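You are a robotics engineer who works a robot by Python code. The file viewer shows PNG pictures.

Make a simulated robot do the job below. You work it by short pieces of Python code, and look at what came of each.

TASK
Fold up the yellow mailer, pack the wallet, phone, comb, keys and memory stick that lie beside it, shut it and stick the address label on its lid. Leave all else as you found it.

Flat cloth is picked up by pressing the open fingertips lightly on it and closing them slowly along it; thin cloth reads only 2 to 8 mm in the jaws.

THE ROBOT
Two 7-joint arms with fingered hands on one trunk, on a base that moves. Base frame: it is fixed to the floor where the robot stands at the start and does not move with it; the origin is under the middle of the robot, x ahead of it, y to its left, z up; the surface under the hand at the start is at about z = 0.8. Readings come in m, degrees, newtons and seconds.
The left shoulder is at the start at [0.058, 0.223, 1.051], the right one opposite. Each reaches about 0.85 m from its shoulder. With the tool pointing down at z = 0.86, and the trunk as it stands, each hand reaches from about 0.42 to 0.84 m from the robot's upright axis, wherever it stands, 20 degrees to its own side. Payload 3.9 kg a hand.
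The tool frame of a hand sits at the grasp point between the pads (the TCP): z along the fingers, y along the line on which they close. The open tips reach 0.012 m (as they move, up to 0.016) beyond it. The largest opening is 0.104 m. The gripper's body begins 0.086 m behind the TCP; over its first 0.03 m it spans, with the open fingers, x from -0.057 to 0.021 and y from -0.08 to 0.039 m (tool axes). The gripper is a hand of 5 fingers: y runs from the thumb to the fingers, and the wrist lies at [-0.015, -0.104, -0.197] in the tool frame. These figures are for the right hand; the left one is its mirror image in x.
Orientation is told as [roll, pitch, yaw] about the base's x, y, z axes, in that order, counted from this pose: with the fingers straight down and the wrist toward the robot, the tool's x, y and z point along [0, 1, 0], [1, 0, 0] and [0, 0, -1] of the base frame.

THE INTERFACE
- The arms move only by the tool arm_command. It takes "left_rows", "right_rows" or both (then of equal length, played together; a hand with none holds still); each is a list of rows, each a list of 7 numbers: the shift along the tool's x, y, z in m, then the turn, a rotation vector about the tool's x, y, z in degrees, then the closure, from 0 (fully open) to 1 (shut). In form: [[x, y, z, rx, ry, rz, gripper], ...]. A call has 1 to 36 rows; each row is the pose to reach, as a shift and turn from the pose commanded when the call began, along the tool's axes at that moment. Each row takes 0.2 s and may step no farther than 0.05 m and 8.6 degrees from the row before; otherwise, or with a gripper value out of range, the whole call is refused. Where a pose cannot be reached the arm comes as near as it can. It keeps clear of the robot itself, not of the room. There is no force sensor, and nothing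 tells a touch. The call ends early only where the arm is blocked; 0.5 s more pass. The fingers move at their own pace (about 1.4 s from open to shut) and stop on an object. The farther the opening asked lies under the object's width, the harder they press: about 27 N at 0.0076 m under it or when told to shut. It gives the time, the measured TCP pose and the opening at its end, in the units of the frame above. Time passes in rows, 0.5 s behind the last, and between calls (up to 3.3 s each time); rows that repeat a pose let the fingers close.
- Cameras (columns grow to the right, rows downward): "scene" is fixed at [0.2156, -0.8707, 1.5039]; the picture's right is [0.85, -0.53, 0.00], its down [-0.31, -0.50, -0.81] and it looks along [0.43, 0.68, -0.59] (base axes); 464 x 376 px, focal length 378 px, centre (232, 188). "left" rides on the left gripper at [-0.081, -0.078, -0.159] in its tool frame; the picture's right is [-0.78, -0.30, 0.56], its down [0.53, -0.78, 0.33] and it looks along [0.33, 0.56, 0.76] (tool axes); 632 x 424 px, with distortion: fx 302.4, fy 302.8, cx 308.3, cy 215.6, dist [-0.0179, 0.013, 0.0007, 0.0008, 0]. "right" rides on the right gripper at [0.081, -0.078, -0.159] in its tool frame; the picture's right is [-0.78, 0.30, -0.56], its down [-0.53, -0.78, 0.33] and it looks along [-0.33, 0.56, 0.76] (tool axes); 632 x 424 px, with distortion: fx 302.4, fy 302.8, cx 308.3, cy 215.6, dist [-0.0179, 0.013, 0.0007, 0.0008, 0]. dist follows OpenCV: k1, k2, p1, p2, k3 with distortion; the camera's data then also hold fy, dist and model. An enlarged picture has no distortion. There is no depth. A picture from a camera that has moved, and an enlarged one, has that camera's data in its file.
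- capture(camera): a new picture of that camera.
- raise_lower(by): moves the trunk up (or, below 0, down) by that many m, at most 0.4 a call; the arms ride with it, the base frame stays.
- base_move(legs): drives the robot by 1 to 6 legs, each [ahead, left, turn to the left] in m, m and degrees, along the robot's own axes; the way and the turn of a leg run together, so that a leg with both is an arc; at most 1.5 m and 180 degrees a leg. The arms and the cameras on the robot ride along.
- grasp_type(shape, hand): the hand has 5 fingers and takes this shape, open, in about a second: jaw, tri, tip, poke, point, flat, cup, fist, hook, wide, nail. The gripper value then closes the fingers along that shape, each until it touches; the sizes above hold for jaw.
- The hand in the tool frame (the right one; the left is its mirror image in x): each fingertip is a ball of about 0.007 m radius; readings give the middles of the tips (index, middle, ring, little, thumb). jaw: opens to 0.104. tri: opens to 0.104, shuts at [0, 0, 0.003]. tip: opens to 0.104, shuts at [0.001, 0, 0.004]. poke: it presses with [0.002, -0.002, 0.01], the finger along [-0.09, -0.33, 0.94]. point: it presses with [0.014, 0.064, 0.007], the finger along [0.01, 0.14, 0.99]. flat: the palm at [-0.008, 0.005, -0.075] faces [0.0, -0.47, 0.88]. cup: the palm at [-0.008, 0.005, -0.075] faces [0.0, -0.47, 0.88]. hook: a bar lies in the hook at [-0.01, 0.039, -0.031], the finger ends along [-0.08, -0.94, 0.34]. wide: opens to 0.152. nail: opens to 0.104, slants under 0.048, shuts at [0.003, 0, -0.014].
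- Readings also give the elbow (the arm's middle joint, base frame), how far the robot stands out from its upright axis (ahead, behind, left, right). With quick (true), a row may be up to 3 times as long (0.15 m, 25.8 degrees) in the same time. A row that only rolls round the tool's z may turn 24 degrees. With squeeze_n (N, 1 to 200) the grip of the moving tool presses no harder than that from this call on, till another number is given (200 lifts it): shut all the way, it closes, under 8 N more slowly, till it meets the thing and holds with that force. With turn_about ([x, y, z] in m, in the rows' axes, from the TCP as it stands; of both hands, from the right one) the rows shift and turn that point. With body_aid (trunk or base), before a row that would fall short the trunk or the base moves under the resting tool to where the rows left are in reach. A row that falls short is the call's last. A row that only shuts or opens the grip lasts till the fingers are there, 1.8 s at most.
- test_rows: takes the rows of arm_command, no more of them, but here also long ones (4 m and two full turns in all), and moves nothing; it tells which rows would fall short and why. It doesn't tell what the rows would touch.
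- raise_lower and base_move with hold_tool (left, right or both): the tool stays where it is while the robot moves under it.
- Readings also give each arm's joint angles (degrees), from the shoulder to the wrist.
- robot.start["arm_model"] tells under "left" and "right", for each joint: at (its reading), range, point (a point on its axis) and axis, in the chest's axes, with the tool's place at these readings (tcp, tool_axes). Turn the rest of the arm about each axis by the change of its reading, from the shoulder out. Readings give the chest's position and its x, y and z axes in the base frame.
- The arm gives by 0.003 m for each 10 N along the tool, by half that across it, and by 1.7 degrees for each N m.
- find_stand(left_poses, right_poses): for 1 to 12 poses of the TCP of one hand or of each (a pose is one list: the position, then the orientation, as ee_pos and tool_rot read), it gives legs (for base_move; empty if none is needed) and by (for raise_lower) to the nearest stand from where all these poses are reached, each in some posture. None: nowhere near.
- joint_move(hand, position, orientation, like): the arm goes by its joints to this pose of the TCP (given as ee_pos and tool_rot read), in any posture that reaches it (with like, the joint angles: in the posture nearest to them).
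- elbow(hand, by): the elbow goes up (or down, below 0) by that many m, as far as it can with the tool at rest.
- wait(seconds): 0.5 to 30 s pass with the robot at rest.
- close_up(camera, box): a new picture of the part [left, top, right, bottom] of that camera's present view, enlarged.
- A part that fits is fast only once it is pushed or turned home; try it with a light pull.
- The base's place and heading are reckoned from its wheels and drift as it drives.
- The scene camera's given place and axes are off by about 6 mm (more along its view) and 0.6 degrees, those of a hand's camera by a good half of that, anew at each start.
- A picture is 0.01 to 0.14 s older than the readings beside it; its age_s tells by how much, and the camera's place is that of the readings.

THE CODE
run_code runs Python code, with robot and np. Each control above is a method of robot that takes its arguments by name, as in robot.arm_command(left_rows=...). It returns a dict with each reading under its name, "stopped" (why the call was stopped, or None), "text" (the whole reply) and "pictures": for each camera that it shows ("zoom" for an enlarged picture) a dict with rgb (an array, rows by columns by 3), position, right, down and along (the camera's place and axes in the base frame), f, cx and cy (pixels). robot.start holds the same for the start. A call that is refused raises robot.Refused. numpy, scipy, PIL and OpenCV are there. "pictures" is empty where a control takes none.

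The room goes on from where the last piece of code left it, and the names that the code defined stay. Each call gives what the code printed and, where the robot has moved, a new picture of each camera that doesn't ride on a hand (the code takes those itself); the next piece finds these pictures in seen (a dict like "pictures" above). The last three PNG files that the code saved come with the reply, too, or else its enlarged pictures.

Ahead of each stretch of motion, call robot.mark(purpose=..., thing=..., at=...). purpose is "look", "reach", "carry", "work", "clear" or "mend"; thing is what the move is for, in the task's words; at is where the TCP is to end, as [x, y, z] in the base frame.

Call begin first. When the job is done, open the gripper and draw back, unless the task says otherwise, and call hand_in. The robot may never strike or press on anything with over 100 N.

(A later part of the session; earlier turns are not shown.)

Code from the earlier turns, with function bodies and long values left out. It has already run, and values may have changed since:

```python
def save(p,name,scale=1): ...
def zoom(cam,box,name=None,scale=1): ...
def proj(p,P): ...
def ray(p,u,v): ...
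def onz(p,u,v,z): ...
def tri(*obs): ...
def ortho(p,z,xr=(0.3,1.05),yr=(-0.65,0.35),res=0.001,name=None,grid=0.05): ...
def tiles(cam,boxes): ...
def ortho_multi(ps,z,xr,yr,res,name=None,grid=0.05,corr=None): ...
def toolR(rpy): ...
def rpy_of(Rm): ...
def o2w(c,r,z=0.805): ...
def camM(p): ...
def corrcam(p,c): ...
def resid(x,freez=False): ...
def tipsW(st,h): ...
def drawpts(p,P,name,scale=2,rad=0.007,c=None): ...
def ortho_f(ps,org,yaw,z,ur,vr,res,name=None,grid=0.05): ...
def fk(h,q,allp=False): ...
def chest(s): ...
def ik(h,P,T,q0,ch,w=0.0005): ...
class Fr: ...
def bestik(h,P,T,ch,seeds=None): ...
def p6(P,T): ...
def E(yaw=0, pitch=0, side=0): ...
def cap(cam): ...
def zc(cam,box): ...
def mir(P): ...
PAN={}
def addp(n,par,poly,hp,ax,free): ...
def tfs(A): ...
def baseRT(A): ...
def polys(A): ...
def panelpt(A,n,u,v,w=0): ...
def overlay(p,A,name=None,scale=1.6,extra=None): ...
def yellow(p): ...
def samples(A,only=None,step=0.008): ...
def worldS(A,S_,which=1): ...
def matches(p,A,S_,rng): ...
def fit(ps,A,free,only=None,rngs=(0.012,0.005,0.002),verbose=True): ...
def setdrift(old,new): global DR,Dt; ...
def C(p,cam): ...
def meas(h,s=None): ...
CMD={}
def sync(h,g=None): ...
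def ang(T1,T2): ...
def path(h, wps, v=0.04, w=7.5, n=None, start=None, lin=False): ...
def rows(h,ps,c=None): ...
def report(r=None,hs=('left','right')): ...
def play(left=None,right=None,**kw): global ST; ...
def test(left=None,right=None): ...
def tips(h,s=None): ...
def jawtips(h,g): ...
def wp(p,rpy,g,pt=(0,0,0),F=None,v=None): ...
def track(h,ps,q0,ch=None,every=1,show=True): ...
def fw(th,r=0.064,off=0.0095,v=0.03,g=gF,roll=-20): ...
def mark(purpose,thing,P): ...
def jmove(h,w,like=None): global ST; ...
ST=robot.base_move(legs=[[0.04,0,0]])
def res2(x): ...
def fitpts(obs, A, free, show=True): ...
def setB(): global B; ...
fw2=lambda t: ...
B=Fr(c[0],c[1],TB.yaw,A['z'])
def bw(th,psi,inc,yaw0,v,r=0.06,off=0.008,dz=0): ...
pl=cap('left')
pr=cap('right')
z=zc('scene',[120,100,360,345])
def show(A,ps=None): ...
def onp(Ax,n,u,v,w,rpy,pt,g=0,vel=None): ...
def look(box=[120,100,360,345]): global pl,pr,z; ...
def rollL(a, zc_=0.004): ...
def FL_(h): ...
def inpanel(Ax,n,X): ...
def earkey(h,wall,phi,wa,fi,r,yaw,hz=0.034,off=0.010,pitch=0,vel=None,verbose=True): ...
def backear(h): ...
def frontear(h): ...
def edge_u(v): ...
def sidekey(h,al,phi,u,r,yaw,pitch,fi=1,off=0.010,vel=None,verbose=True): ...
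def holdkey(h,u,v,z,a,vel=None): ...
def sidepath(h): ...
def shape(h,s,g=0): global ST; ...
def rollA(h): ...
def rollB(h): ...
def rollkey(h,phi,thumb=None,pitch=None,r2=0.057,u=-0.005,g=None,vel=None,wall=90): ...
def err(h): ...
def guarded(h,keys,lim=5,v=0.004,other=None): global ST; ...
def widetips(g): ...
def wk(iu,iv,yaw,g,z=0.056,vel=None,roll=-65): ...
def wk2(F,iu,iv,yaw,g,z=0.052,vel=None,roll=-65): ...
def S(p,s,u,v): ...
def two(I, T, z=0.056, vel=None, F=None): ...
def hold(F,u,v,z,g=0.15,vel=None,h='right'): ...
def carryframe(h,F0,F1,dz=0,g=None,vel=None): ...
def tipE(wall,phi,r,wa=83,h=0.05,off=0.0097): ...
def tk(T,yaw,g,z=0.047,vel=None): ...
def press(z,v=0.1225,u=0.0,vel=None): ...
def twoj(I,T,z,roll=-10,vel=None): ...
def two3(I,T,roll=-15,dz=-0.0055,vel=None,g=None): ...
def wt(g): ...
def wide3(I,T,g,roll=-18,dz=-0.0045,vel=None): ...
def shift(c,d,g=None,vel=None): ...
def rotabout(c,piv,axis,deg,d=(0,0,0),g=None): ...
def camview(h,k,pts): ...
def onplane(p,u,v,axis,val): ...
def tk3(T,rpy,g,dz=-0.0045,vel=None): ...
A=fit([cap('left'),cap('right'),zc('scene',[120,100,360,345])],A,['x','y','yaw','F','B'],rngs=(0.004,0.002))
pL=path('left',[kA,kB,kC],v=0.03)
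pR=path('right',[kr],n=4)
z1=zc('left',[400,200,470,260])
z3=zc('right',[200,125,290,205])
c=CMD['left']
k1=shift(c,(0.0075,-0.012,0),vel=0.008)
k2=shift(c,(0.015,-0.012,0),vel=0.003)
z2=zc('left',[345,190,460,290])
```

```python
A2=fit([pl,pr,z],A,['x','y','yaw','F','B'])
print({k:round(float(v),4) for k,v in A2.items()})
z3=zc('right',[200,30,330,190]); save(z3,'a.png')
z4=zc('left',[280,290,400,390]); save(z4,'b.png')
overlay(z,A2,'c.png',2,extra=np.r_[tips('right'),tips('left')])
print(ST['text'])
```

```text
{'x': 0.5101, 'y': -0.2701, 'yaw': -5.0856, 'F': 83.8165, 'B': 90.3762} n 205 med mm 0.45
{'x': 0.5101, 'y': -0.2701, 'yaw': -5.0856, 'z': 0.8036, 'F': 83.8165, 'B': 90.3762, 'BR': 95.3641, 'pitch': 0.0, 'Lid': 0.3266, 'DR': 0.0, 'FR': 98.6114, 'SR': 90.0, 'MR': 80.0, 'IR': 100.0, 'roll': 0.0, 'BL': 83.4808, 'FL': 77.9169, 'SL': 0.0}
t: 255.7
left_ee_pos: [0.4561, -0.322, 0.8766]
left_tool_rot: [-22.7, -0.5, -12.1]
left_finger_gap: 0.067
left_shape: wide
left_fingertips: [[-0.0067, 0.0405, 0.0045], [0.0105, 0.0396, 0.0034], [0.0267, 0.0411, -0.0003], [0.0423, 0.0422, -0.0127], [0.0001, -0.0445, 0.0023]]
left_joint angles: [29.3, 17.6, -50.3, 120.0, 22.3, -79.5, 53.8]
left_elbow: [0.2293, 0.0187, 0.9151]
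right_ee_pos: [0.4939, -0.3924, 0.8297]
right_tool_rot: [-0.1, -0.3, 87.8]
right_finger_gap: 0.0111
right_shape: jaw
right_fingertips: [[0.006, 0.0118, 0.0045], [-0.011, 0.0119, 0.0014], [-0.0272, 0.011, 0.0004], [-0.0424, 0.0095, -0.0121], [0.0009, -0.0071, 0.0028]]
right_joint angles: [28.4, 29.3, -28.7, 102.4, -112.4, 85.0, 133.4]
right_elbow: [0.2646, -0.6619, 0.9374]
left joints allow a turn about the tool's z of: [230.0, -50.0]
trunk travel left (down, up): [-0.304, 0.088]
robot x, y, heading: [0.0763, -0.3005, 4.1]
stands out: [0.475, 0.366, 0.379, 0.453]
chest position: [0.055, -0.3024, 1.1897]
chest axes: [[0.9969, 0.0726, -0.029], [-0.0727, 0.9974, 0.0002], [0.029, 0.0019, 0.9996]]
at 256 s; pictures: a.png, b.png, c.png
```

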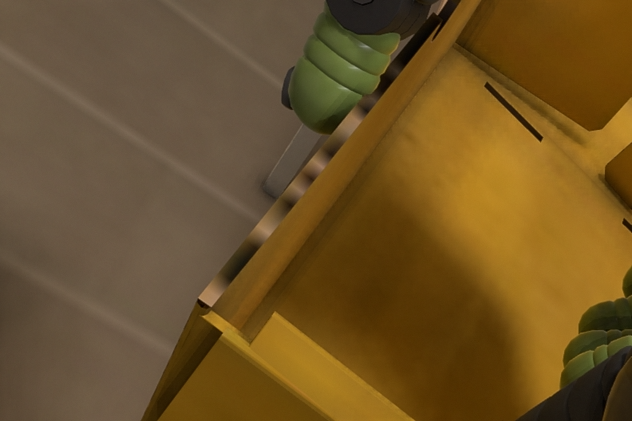

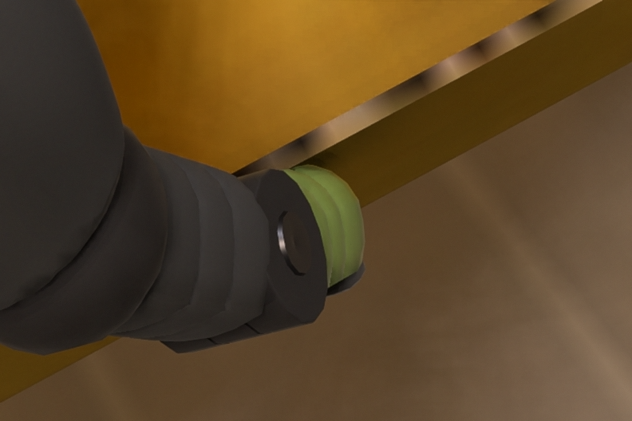

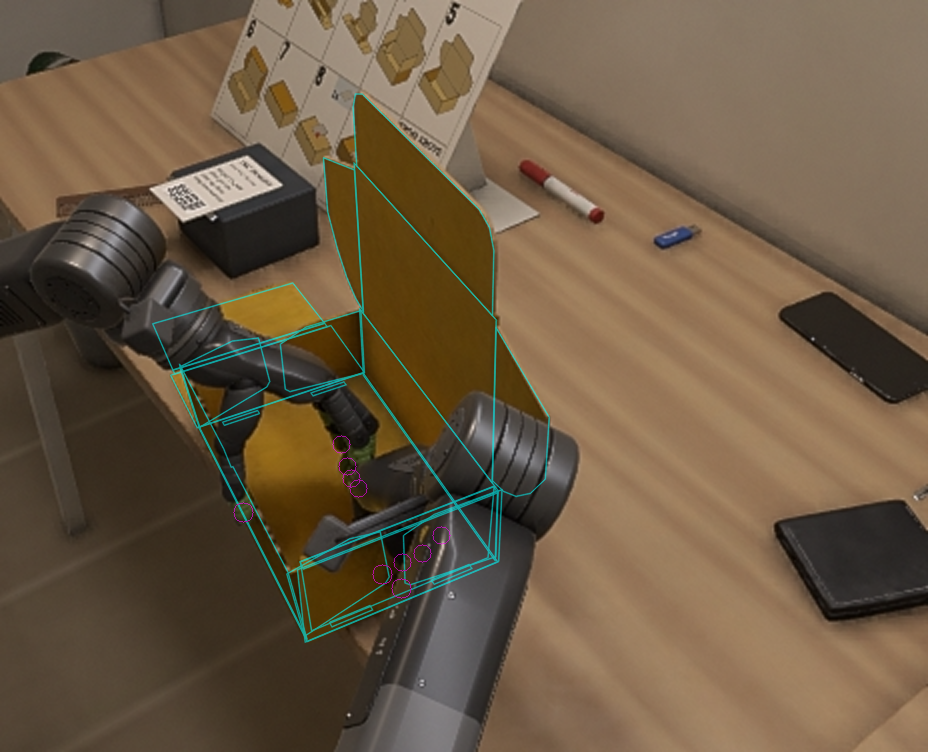

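```python
A=A2; setB()
print([ (j['range']) for j in robot.start['arm_model']['left']['joints']] if 'joints' in robot.start['arm_model']['left'] else robot.start['arm_model']['left'])
report()
for v in (-0.06,-0.08,-0.095):
  for rpy in [(-22,0,0),(-22,5,0),(-15,0,0),(-28,0,0)]:
    k=wp((-0.087,v,0.059),rpy,0.9)
    print(v,rpy,end=' '); test(left=path('left',[k],v=0.01))
```

```text
{'at': [94.84, 20.0, -56.47, 87.74, 49.65, -101.36, 51.67], 'range': [[-66.0, 170.0], [-23.0, 147.0], [-147.0, 147.0], [2.0, 144.0], [-164.0, 164.0], [-115.0, 115.0], [-172.0, 172.0]], 'point': [[0.0375, 0.1545, 0.0002], [0.0375, 0.224, 0.0001], [0.1295, 0.2576, 0.0081], [0.3489, 0.3203, 0.0382], [0.3938, 0.2534, 0.0954], [0.4499, 0.0953, 0.2143], [0.49, 0.0953, 0.1766]], 'axis': [[-0.0001, -1.0, 0.0009], [-0.0866, 0.0009, 0.9962], [-0.9362, -0.3419, -0.0811], [0.2603, -0.5198, -0.8136], [-0.2728, 0.7688, -0.5784], [-0.5373, -0.6205, -0.5712], [-0.7287, 0.0004, 0.6849]], 'slides': [False, False, False, False, False, False, False], 'tcp': [0.5863, 0.0802, 0.0377], 'tool_axes': [[0.0, 1.0, -0.0006], [0.9855, 0.0001, 0.1698], [0.1698, -0.0006, -0.9855]]}
left box [-0.0492 -0.0565  0.073 ] rpy [-22.7  -0.5  -7. ] err mm [1.1 0.8 8.5] deg 0.9 gap 0.067 q [ 29.  18. -50. 120.  22. -80.  54.]
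right box [-0.0053 -0.1233  0.0261] rpy [-0.1 -0.3 92.9] err mm [ 0.9 -0.1  2.6] deg 0.3 gap 0.0111 q [  28.   29.  -29.  102. -112.   85.  133.]
-0.06 (-22, 0, 0) 4 rows: every row is in reach
left fingertips at the last pose, as now bent (base frame): [[0.458, -0.332, 0.868], [0.46, -0.317, 0.861], [0.462, -0.301, 0.859], [0.465, -0.282, 0.865], [0.375, -0.319, 0.866]]
-0.06 (-22, 5, 0) 4 rows: every row is in reach
left fingertips at the last pose, as now bent (base frame): [[0.458, -0.332, 0.864], [0.459, -0.317, 0.858], [0.461, -0.301, 0.855], [0.464, -0.282, 0.861], [0.375, -0.319, 0.87]]
-0.06 (-15, 0, 0) 4 rows: every row is in reach
left fingertips at the last pose, as now bent (base frame): [[0.458, -0.332, 0.867], [0.46, -0.316, 0.862], [0.462, -0.3, 0.862], [0.465, -0.282, 0.87], [0.375, -0.319, 0.866]]
-0.06 (-28, 0, 0) 4 rows: every row is in reach
left fingertips at the last pose, as now bent (base frame): [[0.458, -0.333, 0.869], [0.459, -0.318, 0.86], [0.462, -0.302, 0.856], [0.465, -0.283, 0.86], [0.375, -0.319, 0.866]]
-0.08 (-22, 0, 0) 5 rows: every row is in reach
left fingertips at the last pose, as now bent (base frame): [[0.456, -0.352, 0.868], [0.458, -0.337, 0.862], [0.46, -0.321, 0.859], [0.463, -0.302, 0.865], [0.373, -0.339, 0.866]]
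-0.08 (-22, 5, 0) 5 rows: every row is in reach
left fingertips at the last pose, as now bent (base frame): [[0.456, -0.352, 0.865], [0.457, -0.337, 0.858], [0.459, -0.321, 0.856], [0.462, -0.302, 0.862], [0.373, -0.339, 0.87]]
-0.08 (-15, 0, 0) 5 rows: every row is in reach
left fingertips at the last pose, as now bent (base frame): [[0.456, -0.352, 0.867], [0.458, -0.336, 0.863], [0.46, -0.32, 0.862], [0.463, -0.302, 0.871], [0.373, -0.339, 0.866]]
-0.08 (-28, 0, 0) 5 rows: every row is in reach
left fingertips at the last pose, as now bent (base frame): [[0.456, -0.352, 0.869], [0.458, -0.338, 0.861], [0.46, -0.322, 0.857], [0.463, -0.303, 0.861], [0.373, -0.339, 0.866]]
-0.095 (-22, 0, 0) 6 rows: every row is in reach
left fingertips at the last pose, as now bent (base frame): [[0.455, -0.367, 0.868], [0.456, -0.352, 0.862], [0.459, -0.336, 0.859], [0.462, -0.317, 0.865], [0.372, -0.354, 0.866]]
-0.095 (-22, 5, 0) 6 rows: every row is in reach
left fingertips at the last pose, as now bent (base frame): [[0.455, -0.367, 0.865], [0.456, -0.352, 0.858], [0.458, -0.336, 0.856], [0.461, -0.317, 0.862], [0.372, -0.354, 0.87]]
-0.095 (-15, 0, 0) 6 rows: every row is in reach
left fingertips at the last pose, as now bent (base frame): [[0.455, -0.367, 0.867], [0.457, -0.351, 0.863], [0.459, -0.334, 0.862], [0.461, -0.317, 0.871], [0.372, -0.354, 0.866]]
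-0.095 (-28, 0, 0) 6 rows: every row is in reach
left fingertips at the last pose, as now bent (base frame): [[0.455, -0.367, 0.869], [0.456, -0.353, 0.861], [0.459, -0.337, 0.857], [0.462, -0.318, 0.861], [0.372, -0.354, 0.866]]
at 256 s; pictures: scene
```

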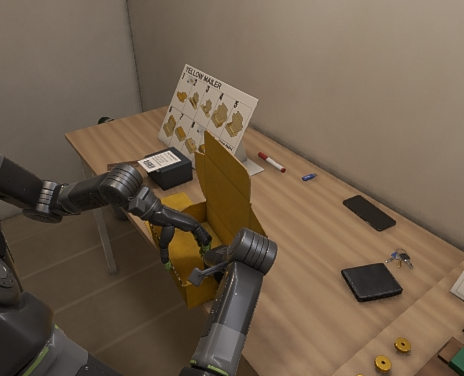

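```python
c=CMD['left']
k0=shift(c,(-0.010,-0.004,-0.001),vel=0.012)
k1=wp((-0.0868,-0.090,0.056),(-22,0,0),0.87,v=0.014)
k2=wp((-0.0868,-0.090,0.056),(-22,0,0),1.0)
mark('reach','mailer front wall',k1[0])
p=path('left',[k0,k1]); p+= [p[-1]]
r=play(left=p)
print(B.b(tips('left')))
look(); show(A)
```

```text
["left joints allow a turn about the tool's z of: [250.0, -40.0]"]
t 258.0
left box [-0.0862 -0.0906  0.0624] rpy [-22.6  -0.8  -0.2] err mm [ 0.6 -0.6  6.4] deg 1.0 gap 0.0207 q [ 23.  12. -56. 124.   7. -85.  63.]
right box [-0.0051 -0.1235  0.026 ] rpy [-0.1 -0.3 92.9] err mm [ 1.1 -0.3  2.5] deg 0.3 gap 0.0111 q [  28.   29.  -29.  102. -112.   85.  133.]
[[-0.0697 -0.0982  0.0618]
 [-0.0685 -0.0815  0.0545]
 [-0.0694 -0.0662  0.0525]
 [-0.0662 -0.0465  0.0574]
 [-0.1038 -0.0919  0.0601]]
at 258 s; pictures: scene, a.png, b.png, c.png
```

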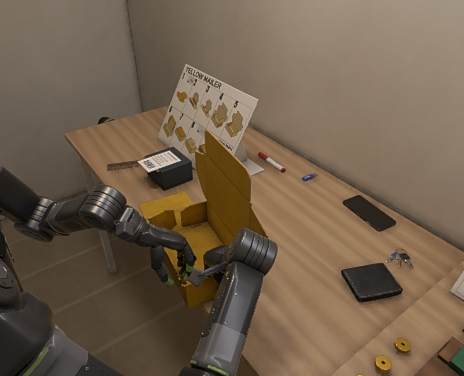

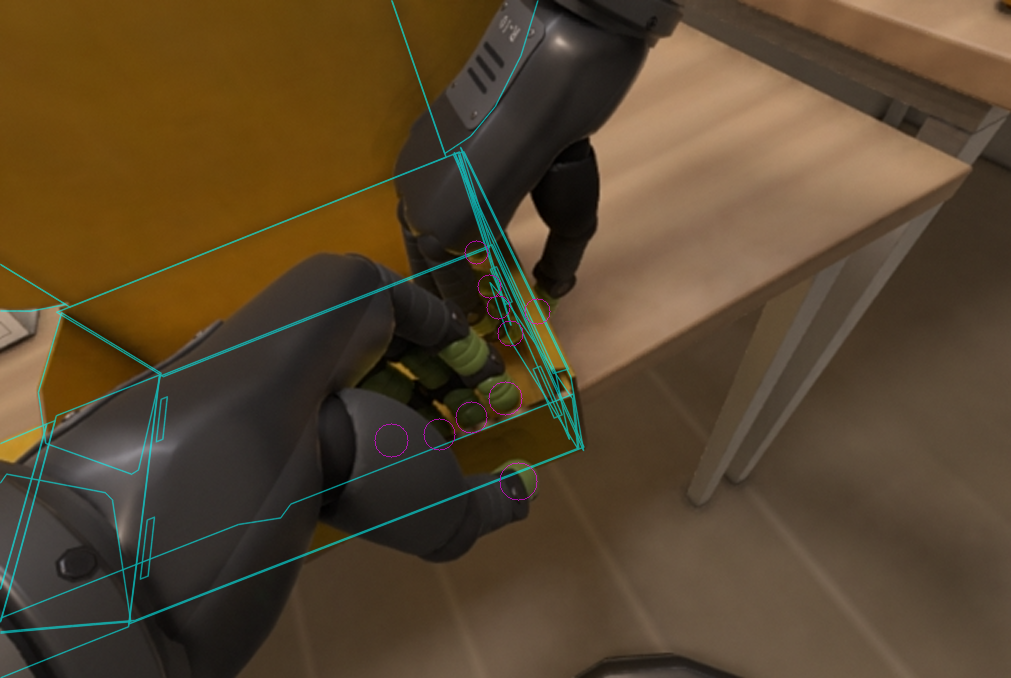

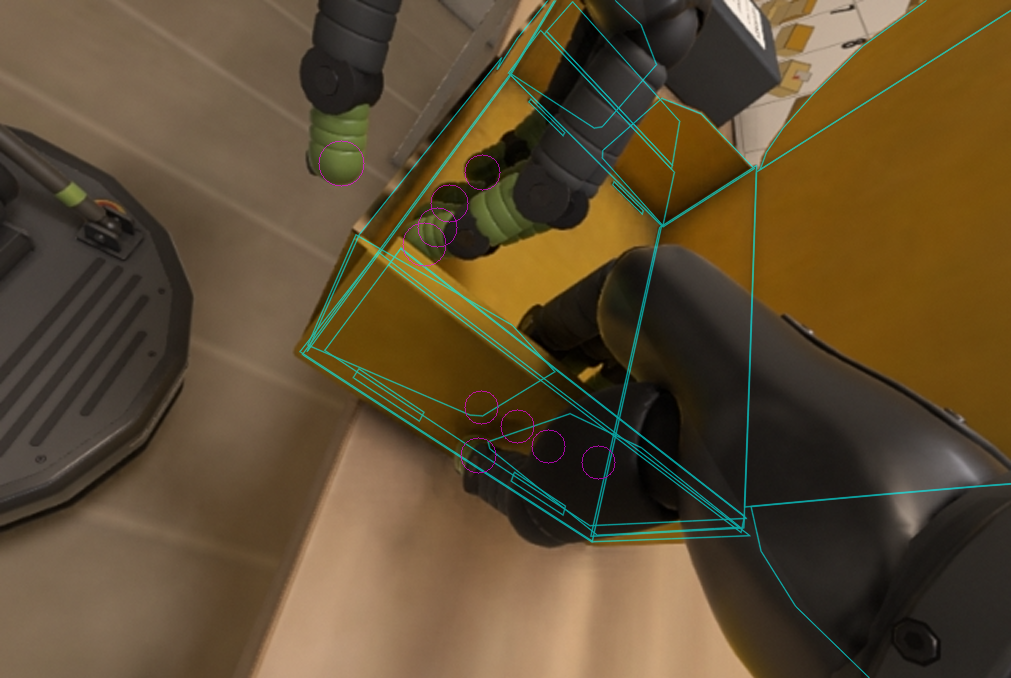

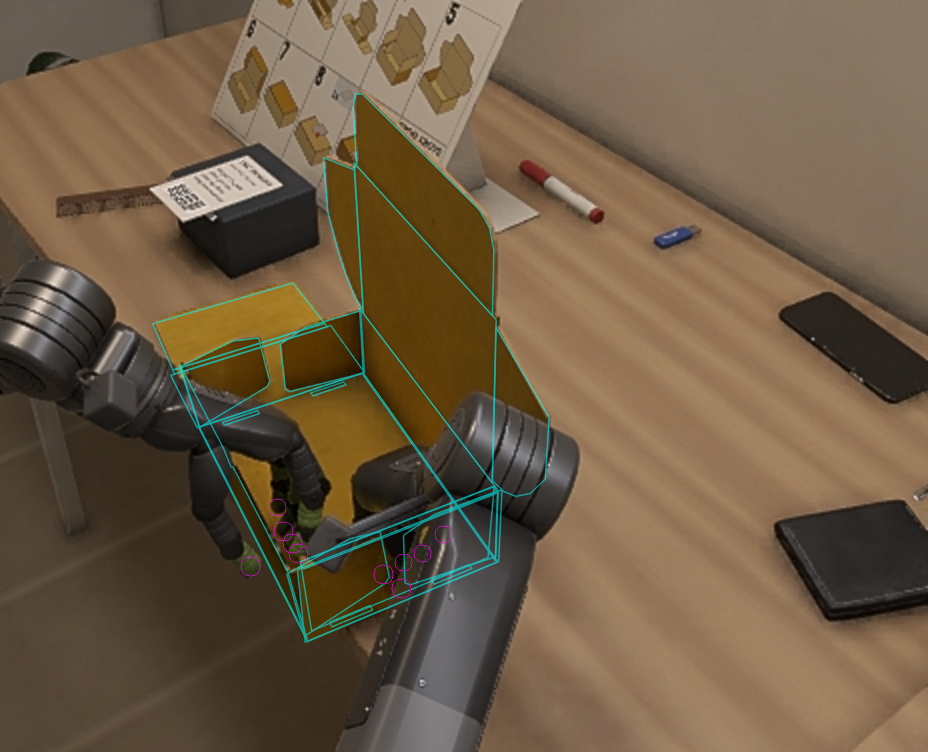

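```python
k2=wp((-0.0855,-0.090,0.056),(-22,0,0),1.0,v=0.002)
k3=wp((-0.0778,-0.090,0.056),(-22,2,0.5),1.0,v=0.0025)
mark('work','mailer front wall',k3[0])
p=path('left',[k2]); p+=[p[-1]]*2; p+=path('left',[k3],start=k2[:3])
r=play(left=p,squeeze_n=14)
print(B.b(tips('left')))
look(); A2=fit([pl,pr,z],A,['x','y','yaw','F','B']); show(A2)
z3=zc('right',[200,110,300,200]); save(z3,'c.png')
```

```text
["left joints allow a turn about the tool's z of: [240.0, -40.0]"]
t 259.9
left box [-0.0793 -0.0904  0.0621] rpy [-22.6   1.5   0.3] err mm [-1.5 -0.4  6.1] deg 0.8 gap 0.0001 q [ 25.  11. -55. 122.   9. -87.  62.]
right box [-0.005  -0.1236  0.026 ] rpy [-0.2 -0.3 92.9] err mm [ 1.2 -0.5  2.5] deg 0.4 gap 0.0111 q [  28.   29.  -29.  102. -112.   85.  133.]
[[-0.0769 -0.098   0.0599]
 [-0.0763 -0.0815  0.0543]
 [-0.0759 -0.0651  0.0518]
 [-0.0759 -0.0455  0.0572]
 [-0.0892 -0.092   0.0595]]
{'x': 0.5107, 'y': -0.2707, 'yaw': -5.3222, 'F': 85.6711, 'B': 90.3933} n 198 med mm 0.62
at 260 s; pictures: scene, a.png, b.png, c.png
```

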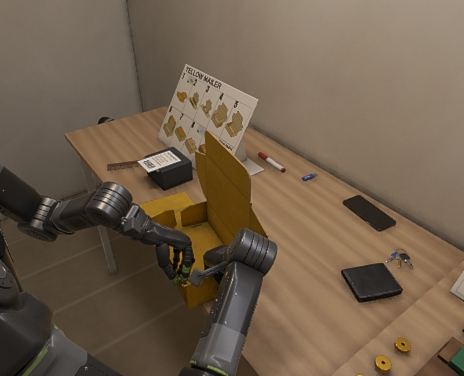

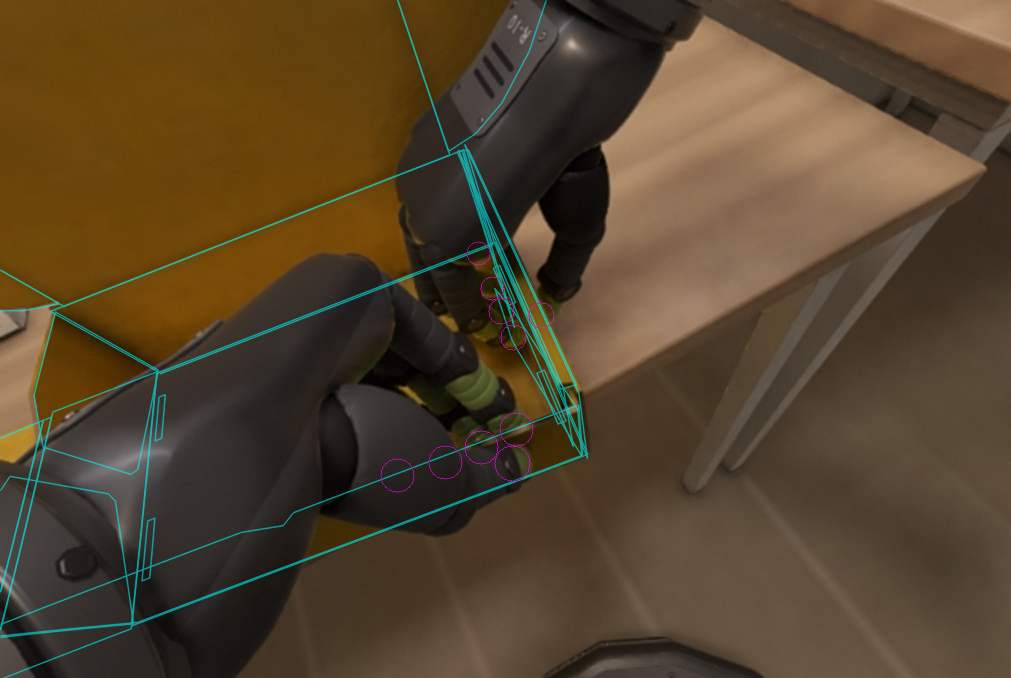

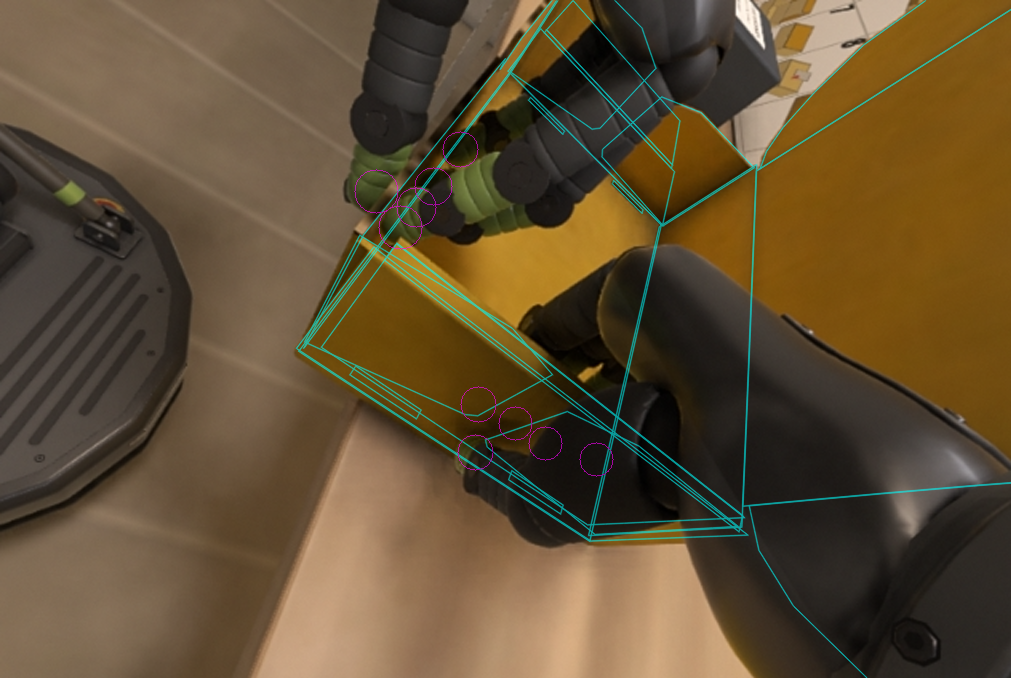

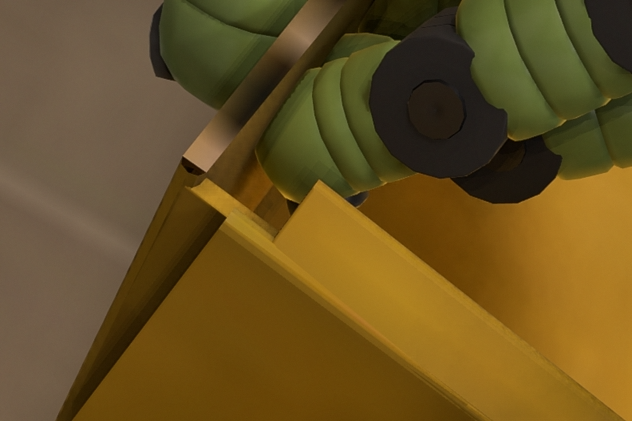

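```python
k4=shift(CMD['left'],(0.005,0,0),vel=0.002)
mark('work','mailer front wall',k4[0])
pL=path('left',[k4])
r=play(right=[CMD['right']],squeeze_n=7)
r=play(left=pL)
print(B.b(tips('left')))
look(); A2=fit([pl,pr,z],A2,['x','y','yaw','F','B']); overlay(pl,A2,'a.png')
z3=zc('right',[200,110,300,200]); save(z3,'c.png')
z4=zc('left',[320,210,400,300]); save(z4,'b.png')
```

```text
["right joints allow a turn about the tool's z of: [50.0, -190.0]"]
t 260.4
left box [-0.0791 -0.0904  0.0622] rpy [-22.6   1.5   0.4] err mm [-1.3 -0.4  6.2] deg 0.8 gap 0.0001 q [ 25.  11. -55. 122.   9. -87.  62.]
right box [-0.005  -0.1235  0.0261] rpy [-0.2 -0.3 92.9] err mm [ 1.2 -0.4  2.6] deg 0.4 gap 0.0101 q [  28.   29.  -29.  102. -112.   85.  133.]
["left joints allow a turn about the tool's z of: [240.0, -40.0]"]
t 261.5
left box [-0.0736 -0.0898  0.0614] rpy [-22.7   1.6   0.2] err mm [-0.8  0.2  5.4] deg 0.9 gap 0.0001 q [ 25.  11. -54. 121.  10. -87.  62.]
right box [-0.0032 -0.1234  0.0251] rpy [-0.3 -0.4 92.8] err mm [ 3.  -0.2  1.6] deg 0.5 gap 0.0105 q [  28.   29.  -29.  102. -113.   85.  133.]
[[-0.0714 -0.0961  0.061 ]
 [-0.0707 -0.0809  0.0536]
 [-0.0694 -0.0642  0.0502]
 [-0.0701 -0.0449  0.0564]
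 [-0.0846 -0.0915  0.0586]]
{'x': 0.5163, 'y': -0.273, 'yaw': -6.1485, 'F': 84.6674, 'B': 90.6834} n 202 med mm 0.72
at 262 s; pictures: scene, a.png, c.png, b.png
```

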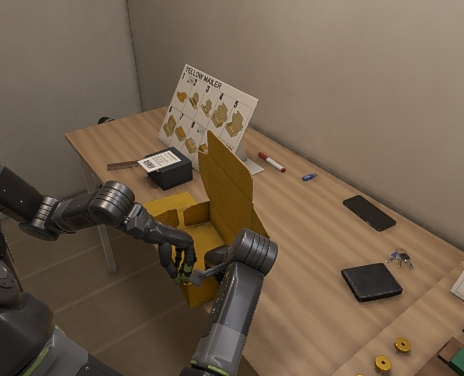

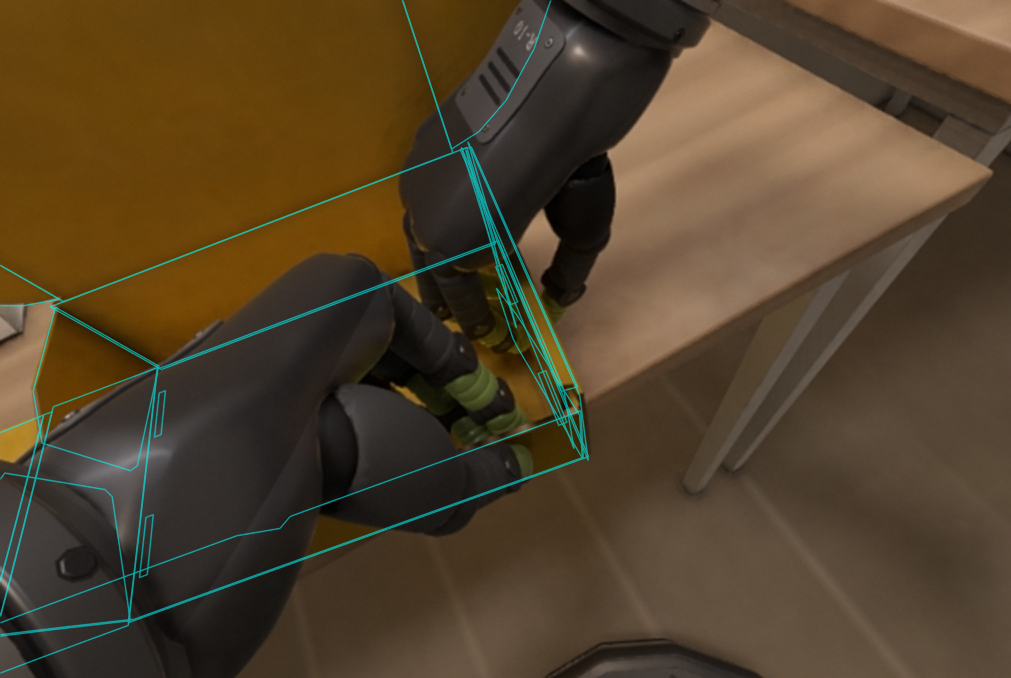

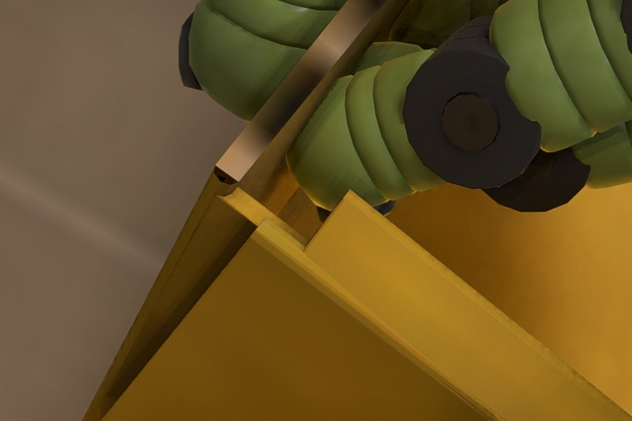

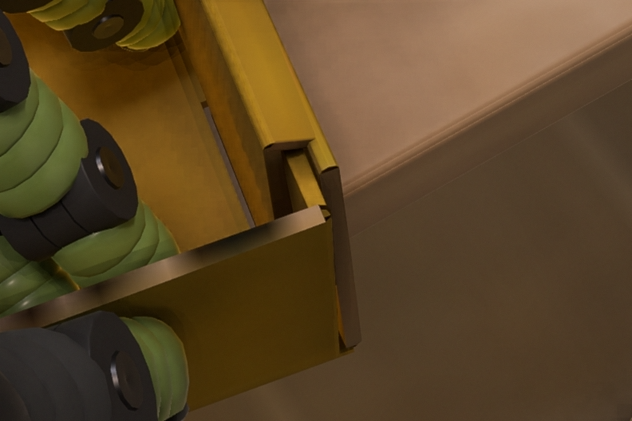

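```python
A=A2; setB()
for k in ('FR','BR','SR','MR','IR','F'): print(k,PAN[k])
print(ST['left_fingertips'],ST['right_fingertips'])
za=zc('left',[345,228,385,258]); save(za,'a.png')
zb=zc('right',[222,140,267,175]); save(zb,'b.png')
zd=zc('left',[325,195,375,265]); save(zd,'c.png')
print(B.b(za['position']),za['f'],B.b(zb['position']),zb['f'])
```

```text
FR {'par': 'F', 'poly': array([[-0.082 , -0.1225,  0.    ],
       [-0.082 , -0.193 ,  0.    ],
       [-0.086 , -0.197 ,  0.    ],
       [-0.1385, -0.197 ,  0.    ],
       [-0.1505, -0.173 ,  0.    ],
       [-0.1545, -0.1225,  0.    ]]), 'hp': array([ 0.    , -0.1225, -0.0008]), 'ax': array([-1.,  0.,  0.]), 'free': [0, 2, 3, 4]}
BR {'par': 'B', 'poly': array([[ 0.082 , -0.1225,  0.    ],
       [ 0.082 , -0.193 ,  0.    ],
       [ 0.086 , -0.197 ,  0.    ],
       [ 0.1385, -0.197 ,  0.    ],
       [ 0.1505, -0.173 ,  0.    ],
       [ 0.1545, -0.1225,  0.    ]]), 'hp': array([ 0.    , -0.1225, -0.0008]), 'ax': array([-1.,  0.,  0.]), 'free': [0, 2, 3, 4]}
SR {'par': 'base', 'poly': array([[-0.08  , -0.125 ,  0.    ],
       [-0.08  , -0.2035,  0.    ],
       [ 0.08  , -0.2035,  0.    ],
       [ 0.08  , -0.125 ,  0.    ]]), 'hp': array([ 0.    , -0.125 , -0.0008]), 'ax': array([-1.,  0.,  0.]), 'free': [0, 2]}
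MR {'par': 'SR', 'poly': array([[-0.076 , -0.2035,  0.    ],
       [-0.076 , -0.2097,  0.    ],
       [ 0.076 , -0.2097,  0.    ],
       [ 0.076 , -0.2035,  0.    ]]), 'hp': array([ 0.    , -0.2035, -0.0008]), 'ax': array([-1.,  0.,  0.]), 'free': []}
IR {'par': 'MR', 'poly': array([[-0.076 , -0.2097,  0.    ],
       [-0.073 , -0.286 ,  0.    ],
       [-0.025 , -0.286 ,  0.    ],
       [ 0.025 , -0.286 ,  0.    ],
       [ 0.073 , -0.286 ,  0.    ],
       [ 0.076 , -0.2097,  0.    ]]), 'hp': array([ 0.    , -0.2097, -0.0008]), 'ax': array([-1.,  0.,  0.]), 'free': [0, 2, 4]}
F {'par': 'base', 'poly': array([[-0.0787, -0.1225,  0.    ],
       [-0.0787,  0.1225,  0.    ],
       [-0.1565,  0.1225,  0.    ],
       [-0.1565,  0.0105,  0.    ],
       [-0.146 ,  0.    ,  0.    ],
       [-0.1565, -0.0105,  0.    ],
       [-0.1565, -0.1225,  0.    ]]), 'hp': array([-0.0787,  0.    , -0.0008]), 'ax': array([0., 1., 0.]), 'free': [2, 5]}
[[-0.0057, 0.0022, 0.0028], [0.0112, 0.0032, 0.0037], [0.0279, 0.0046, 0.0003], [0.0433, 0.0038, -0.0128], [-0.0003, -0.0109, 0.0035]] [[0.0073, 0.0119, 0.0042], [-0.0114, 0.0117, 0.003], [-0.0283, 0.0107, 0.0005], [-0.0438, 0.0101, -0.0112], [0.0, -0.0088, 0.0016]]
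[-0.15   -0.1055  0.2403] 4250.2 [-0.0829 -0.2026  0.1788] 3623.1
at 262 s; pictures: a.png, b.png, c.png
```

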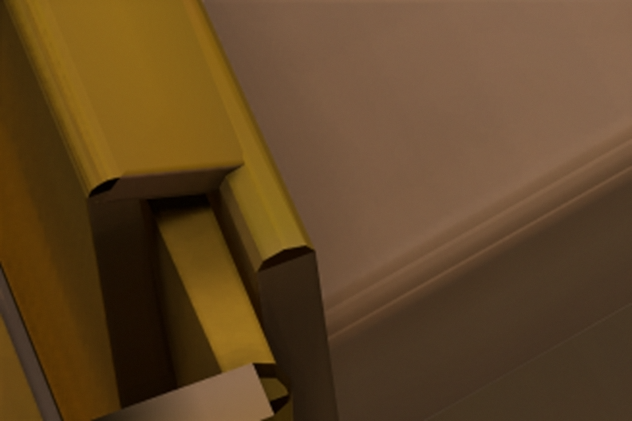

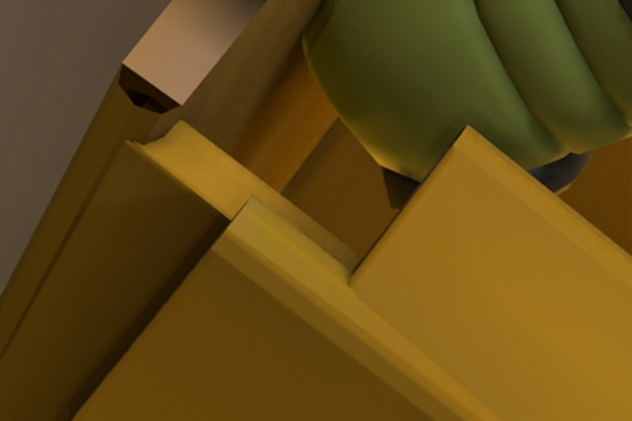

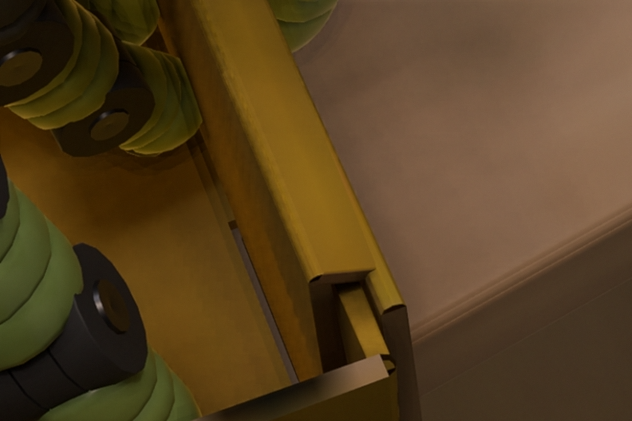

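```python
try: print(B.b(tri([(za,(105,183)),(zb,(468,126))])))
except Exception as e: print(e)
gw2=1-0.036/0.152
def idx(P,rpy,g=gw2,dz=-0.005,vel=None): return wp((P[0],P[1],P[2]+dz),rpy,g,widetips(g)[0],v=vel)
c=CMD['left']
k0=shift(c,(-0.005,0,0),g=0.88,vel=0.006)
k1=idx((-0.064,-0.100,0.090),(-22,-6,-8),vel=0.014)
for rpy in [(-22,-15,-15),(-22,-20,-25),(-15,-20,-25)]:
    k2=idx((-0.060,-0.1195,0.097),rpy,vel=0.012); k3=idx((-0.060,-0.1195,0.078),rpy,vel=0.006)
    p=path('left',[k0,k1,k2,k3]); test(left=p); track('left',p,ST['left_joint angles'],every=20)
    print(B.b(k3[0]+np.array([[-0.006,0.025,0.003],[0.011,0.025,0.004],[0.028,0.025,0],[0.043,0.025,-0.012],[0,-0.025,0.003]])@k3[1].T))
```

```text
not enough values to unpack (expected 3, got 2)
8 rows: every row is in reach
left fingertips at the last pose, as now bent (base frame): [[0.424, -0.377, 0.878], [0.432, -0.364, 0.871], [0.441, -0.348, 0.869], [0.444, -0.33, 0.874], [0.415, -0.368, 0.871]]
0 [ 25.  11. -55. 121.   9. -86.  62.] err 0.000 0.0 margin 23 elbow [-0.33  0.22  0.09] wrist [-0.18 -0.    0.24]
7 [ 24.  18. -59. 123.   9. -64.  51.] err 0.000 0.0 margin 21 elbow [-0.35  0.26  0.1 ] wrist [-0.2   0.02  0.21]
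[[-0.06   -0.1194  0.0733]
 [-0.0542 -0.105   0.0662]
 [-0.0491 -0.0885  0.0637]
 [-0.0457 -0.0703  0.069 ]
 [-0.1047 -0.1016  0.0582]]
9 rows: every row is in reach
left fingertips at the last pose, as now bent (base frame): [[0.426, -0.374, 0.876], [0.437, -0.362, 0.869], [0.448, -0.349, 0.868], [0.455, -0.331, 0.872], [0.419, -0.364, 0.868]]
0 [ 25.  11. -55. 121.  10. -86.  62.] err 0.000 0.0 margin 23 elbow [-0.33  0.22  0.09] wrist [-0.18 -0.    0.24]
8 [ 26.  24. -59. 120.  20. -51.  41.] err 0.000 0.0 margin 24 elbow [-0.34  0.29  0.11] wrist [-0.19  0.04  0.2 ]
[[-0.06   -0.1193  0.0733]
 [-0.0513 -0.1065  0.0664]
 [-0.0432 -0.0912  0.0639]
 [-0.0371 -0.0737  0.0691]
 [-0.0996 -0.0948  0.0541]]
9 rows: every row is in reach
left fingertips at the last pose, as now bent (base frame): [[0.426, -0.374, 0.876], [0.437, -0.361, 0.871], [0.448, -0.348, 0.871], [0.453, -0.33, 0.878], [0.419, -0.363, 0.869]]
0 [ 25.  11. -55. 121.  10. -86.  62.] err 0.000 0.0 margin 23 elbow [-0.33  0.22  0.09] wrist [-0.18 -0.    0.24]
8 [ 27.  22. -62. 122.  11. -58.  43.] err 0.000 0.0 margin 22 elbow [-0.34  0.28  0.11] wrist [-0.2   0.02  0.21]
[[-0.0601 -0.1194  0.0733]
 [-0.0516 -0.1055  0.0683]
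 [-0.044  -0.0898  0.0678]
 [-0.039  -0.0727  0.075 ]
 [-0.0997 -0.0945  0.0547]]
at 262 s; pictures: scene
```

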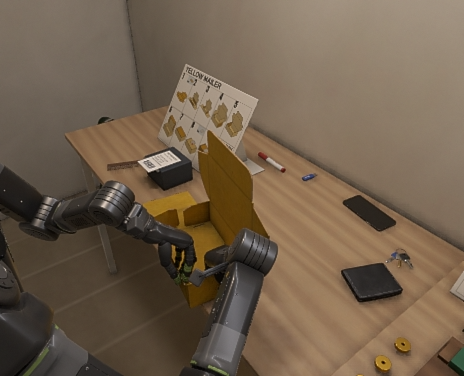

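```python
X,e=tri((za,105,183),(zb,468,126)); print(B.b(X),e)
rp=(-22,-15,-15)
k2=idx((-0.058,-0.1195,0.096),rp,vel=0.012)
mark('reach','mailer right roll-over rim',k2[0])
p=path('left',[k0,k1,k2]); p=[(p0[0],p0[1],p0[2]) for p0 in p]
p=[(CMD['left'][0]+B.R@np.array([-0.003,0,0]),CMD['left'][1],0.88)]+p
r=play(left=p,squeeze_n=200)
print(B.b(tips('left')))
look(); A2=fit([pl,pr,z],A,['x','y','yaw','F','B']); show(A2)
zb=zc('right',[190,70,350,220]); save(zb,'c.png')
```

```text
[-0.0768 -0.1189  0.0832] [0.0002, 0.0002]
["left joints allow a turn about the tool's z of: [60.0, -50.0]"]
t 263.3
left box [-0.0798 -0.1058  0.0917] rpy [-22.5 -15.6 -14.9] err mm [0.  0.8 6.4] deg 0.8 gap 0.0367 q [ 26.  18. -58. 126.  11. -68.  52.]
right box [-0.0084 -0.1223  0.0259] rpy [ 0.  -0.2 93.8] err mm [ 2.  -1.2  2.4] deg 0.3 gap 0.0102 q [  28.   29.  -29.  102. -112.   85.  133.]
[[-0.0579 -0.119   0.0971]
 [-0.0524 -0.1038  0.0906]
 [-0.0459 -0.0873  0.0884]
 [-0.041  -0.0703  0.0936]
 [-0.1038 -0.0997  0.0831]]
{'x': 0.5139, 'y': -0.273, 'yaw': -6.1285, 'F': 84.524, 'B': 90.5198} n 215 med mm 0.55
at 263 s; pictures: scene, a.png, b.png, c.png
```

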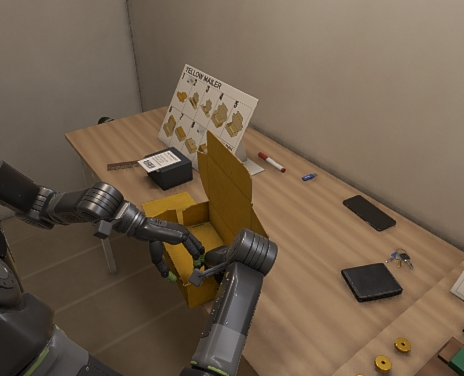

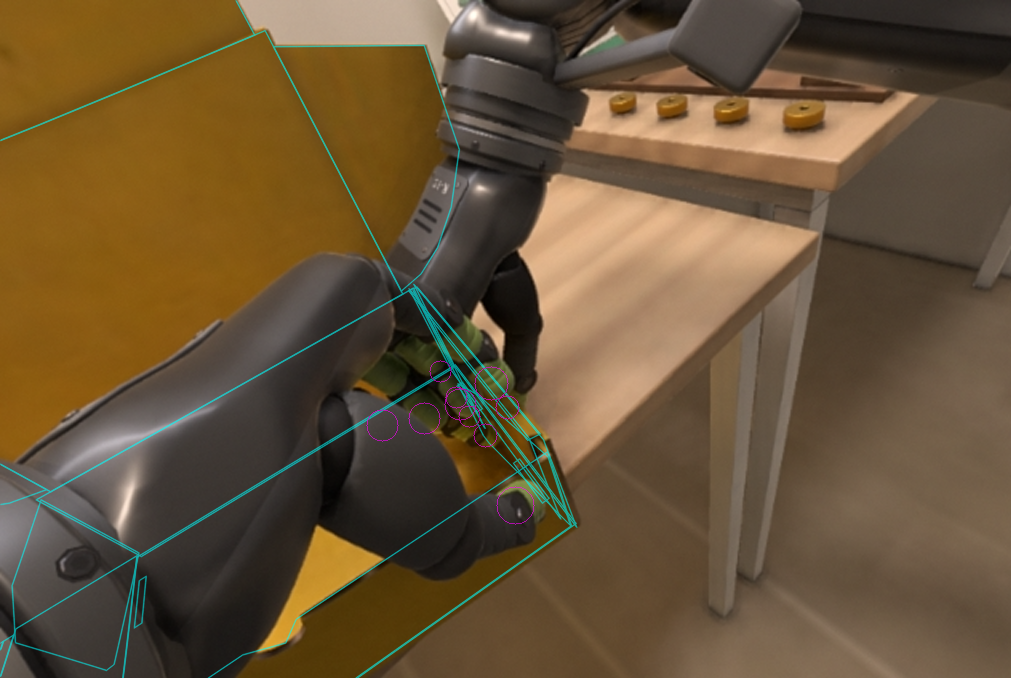

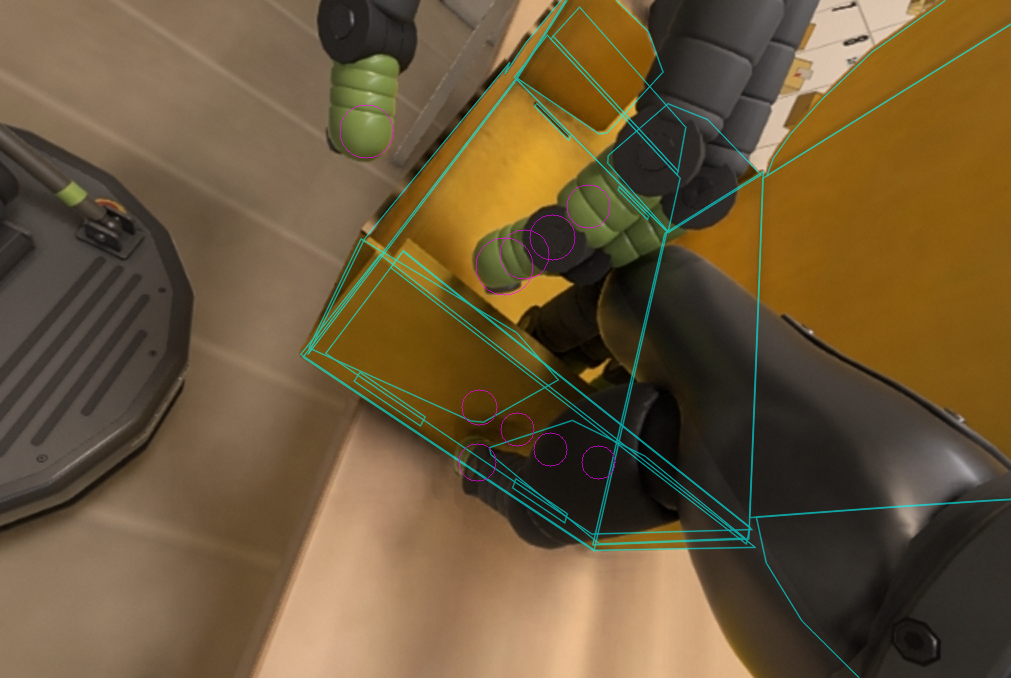

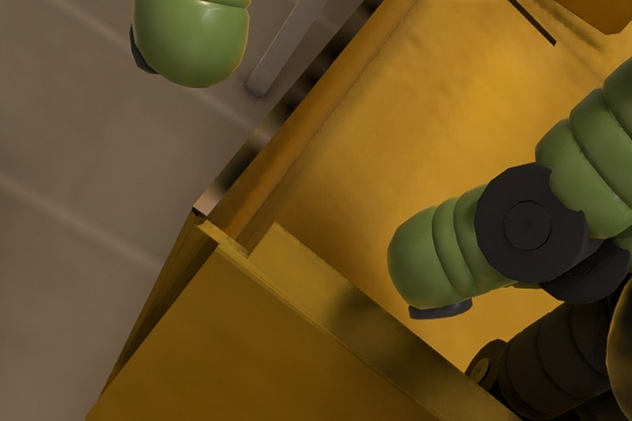

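```python
k3=shift(CMD['left'],(0,-0.001,-0.016),vel=0.004)
mark('work','mailer right roll-over rim',k3[0])
r=play(left=path('left',[k3]))
print(B.b(tips('left')))
look(); overlay(pl,A2,'a.png')
zb=zc('right',[190,110,350,240]); save(zb,'c.png')
za=zc('left',[280,220,380,340]); save(za,'b.png')
```

```text
["left joints allow a turn about the tool's z of: [60.0, -50.0]"]
t 264.6
left box [-0.0799 -0.1074  0.082 ] rpy [-22.9 -16.6 -14.8] err mm [-0.1  0.2 12.7] deg 1.8 gap 0.0377 q [ 25.  19. -59. 124.   9. -64.  51.]
right box [-0.0083 -0.1225  0.0256] rpy [ 0.2 -0.2 93.7] err mm [ 2.2 -1.4  2.1] deg 0.4 gap 0.0101 q [  28.   29.  -29.  102. -112.   85.  134.]
[[-0.0571 -0.1219  0.0888]
 [-0.0525 -0.1054  0.0813]
 [-0.046  -0.089   0.0791]
 [-0.0412 -0.0719  0.0841]
 [-0.1038 -0.1014  0.073 ]]
at 265 s; pictures: scene, a.png, c.png, b.png
```

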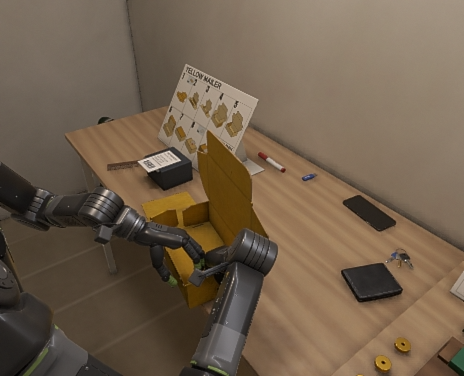

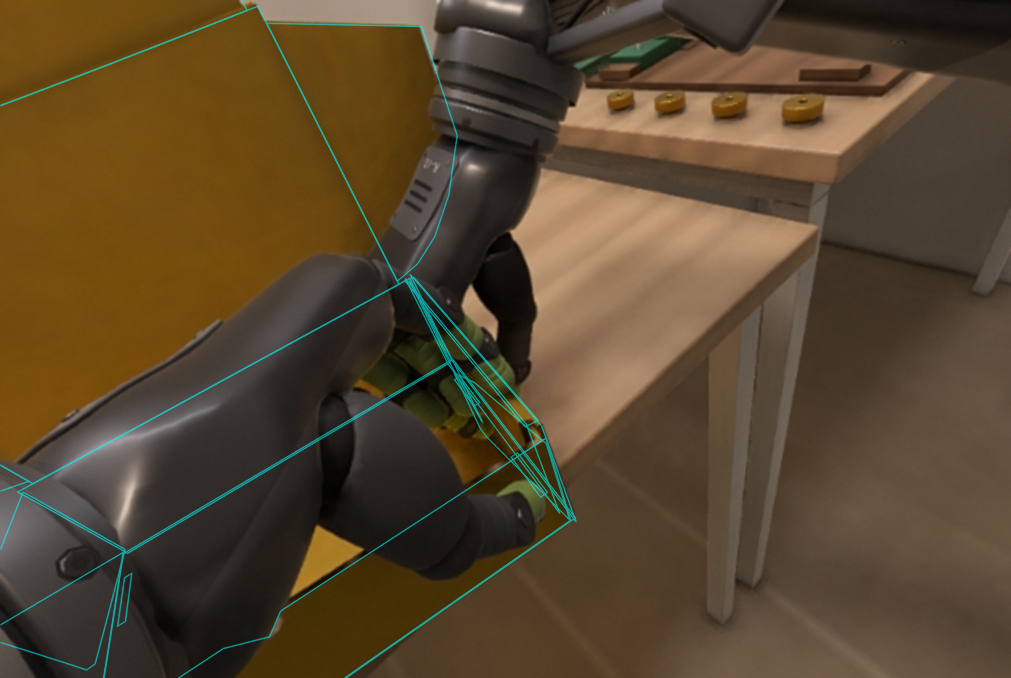

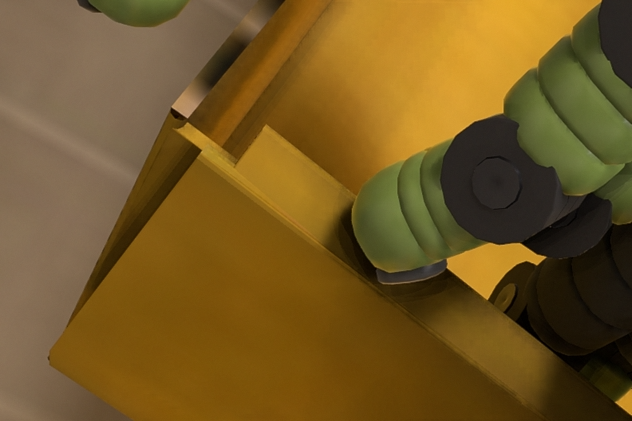

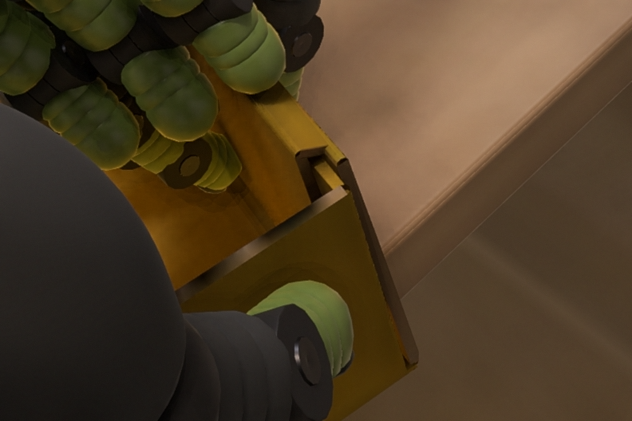

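```python
za=zc('left',[318,248,358,278]); save(za,'a.png')
zb=zc('right',[222,135,267,170]); save(zb,'b.png')
print(B.b(za['position']),za['f'],B.b(zb['position']),zb['f'])
```

```text
[-0.2016 -0.0882  0.2287] 4250.2 [-0.0831 -0.202   0.1785] 3623.1
at 265 s; pictures: a.png, b.png
```

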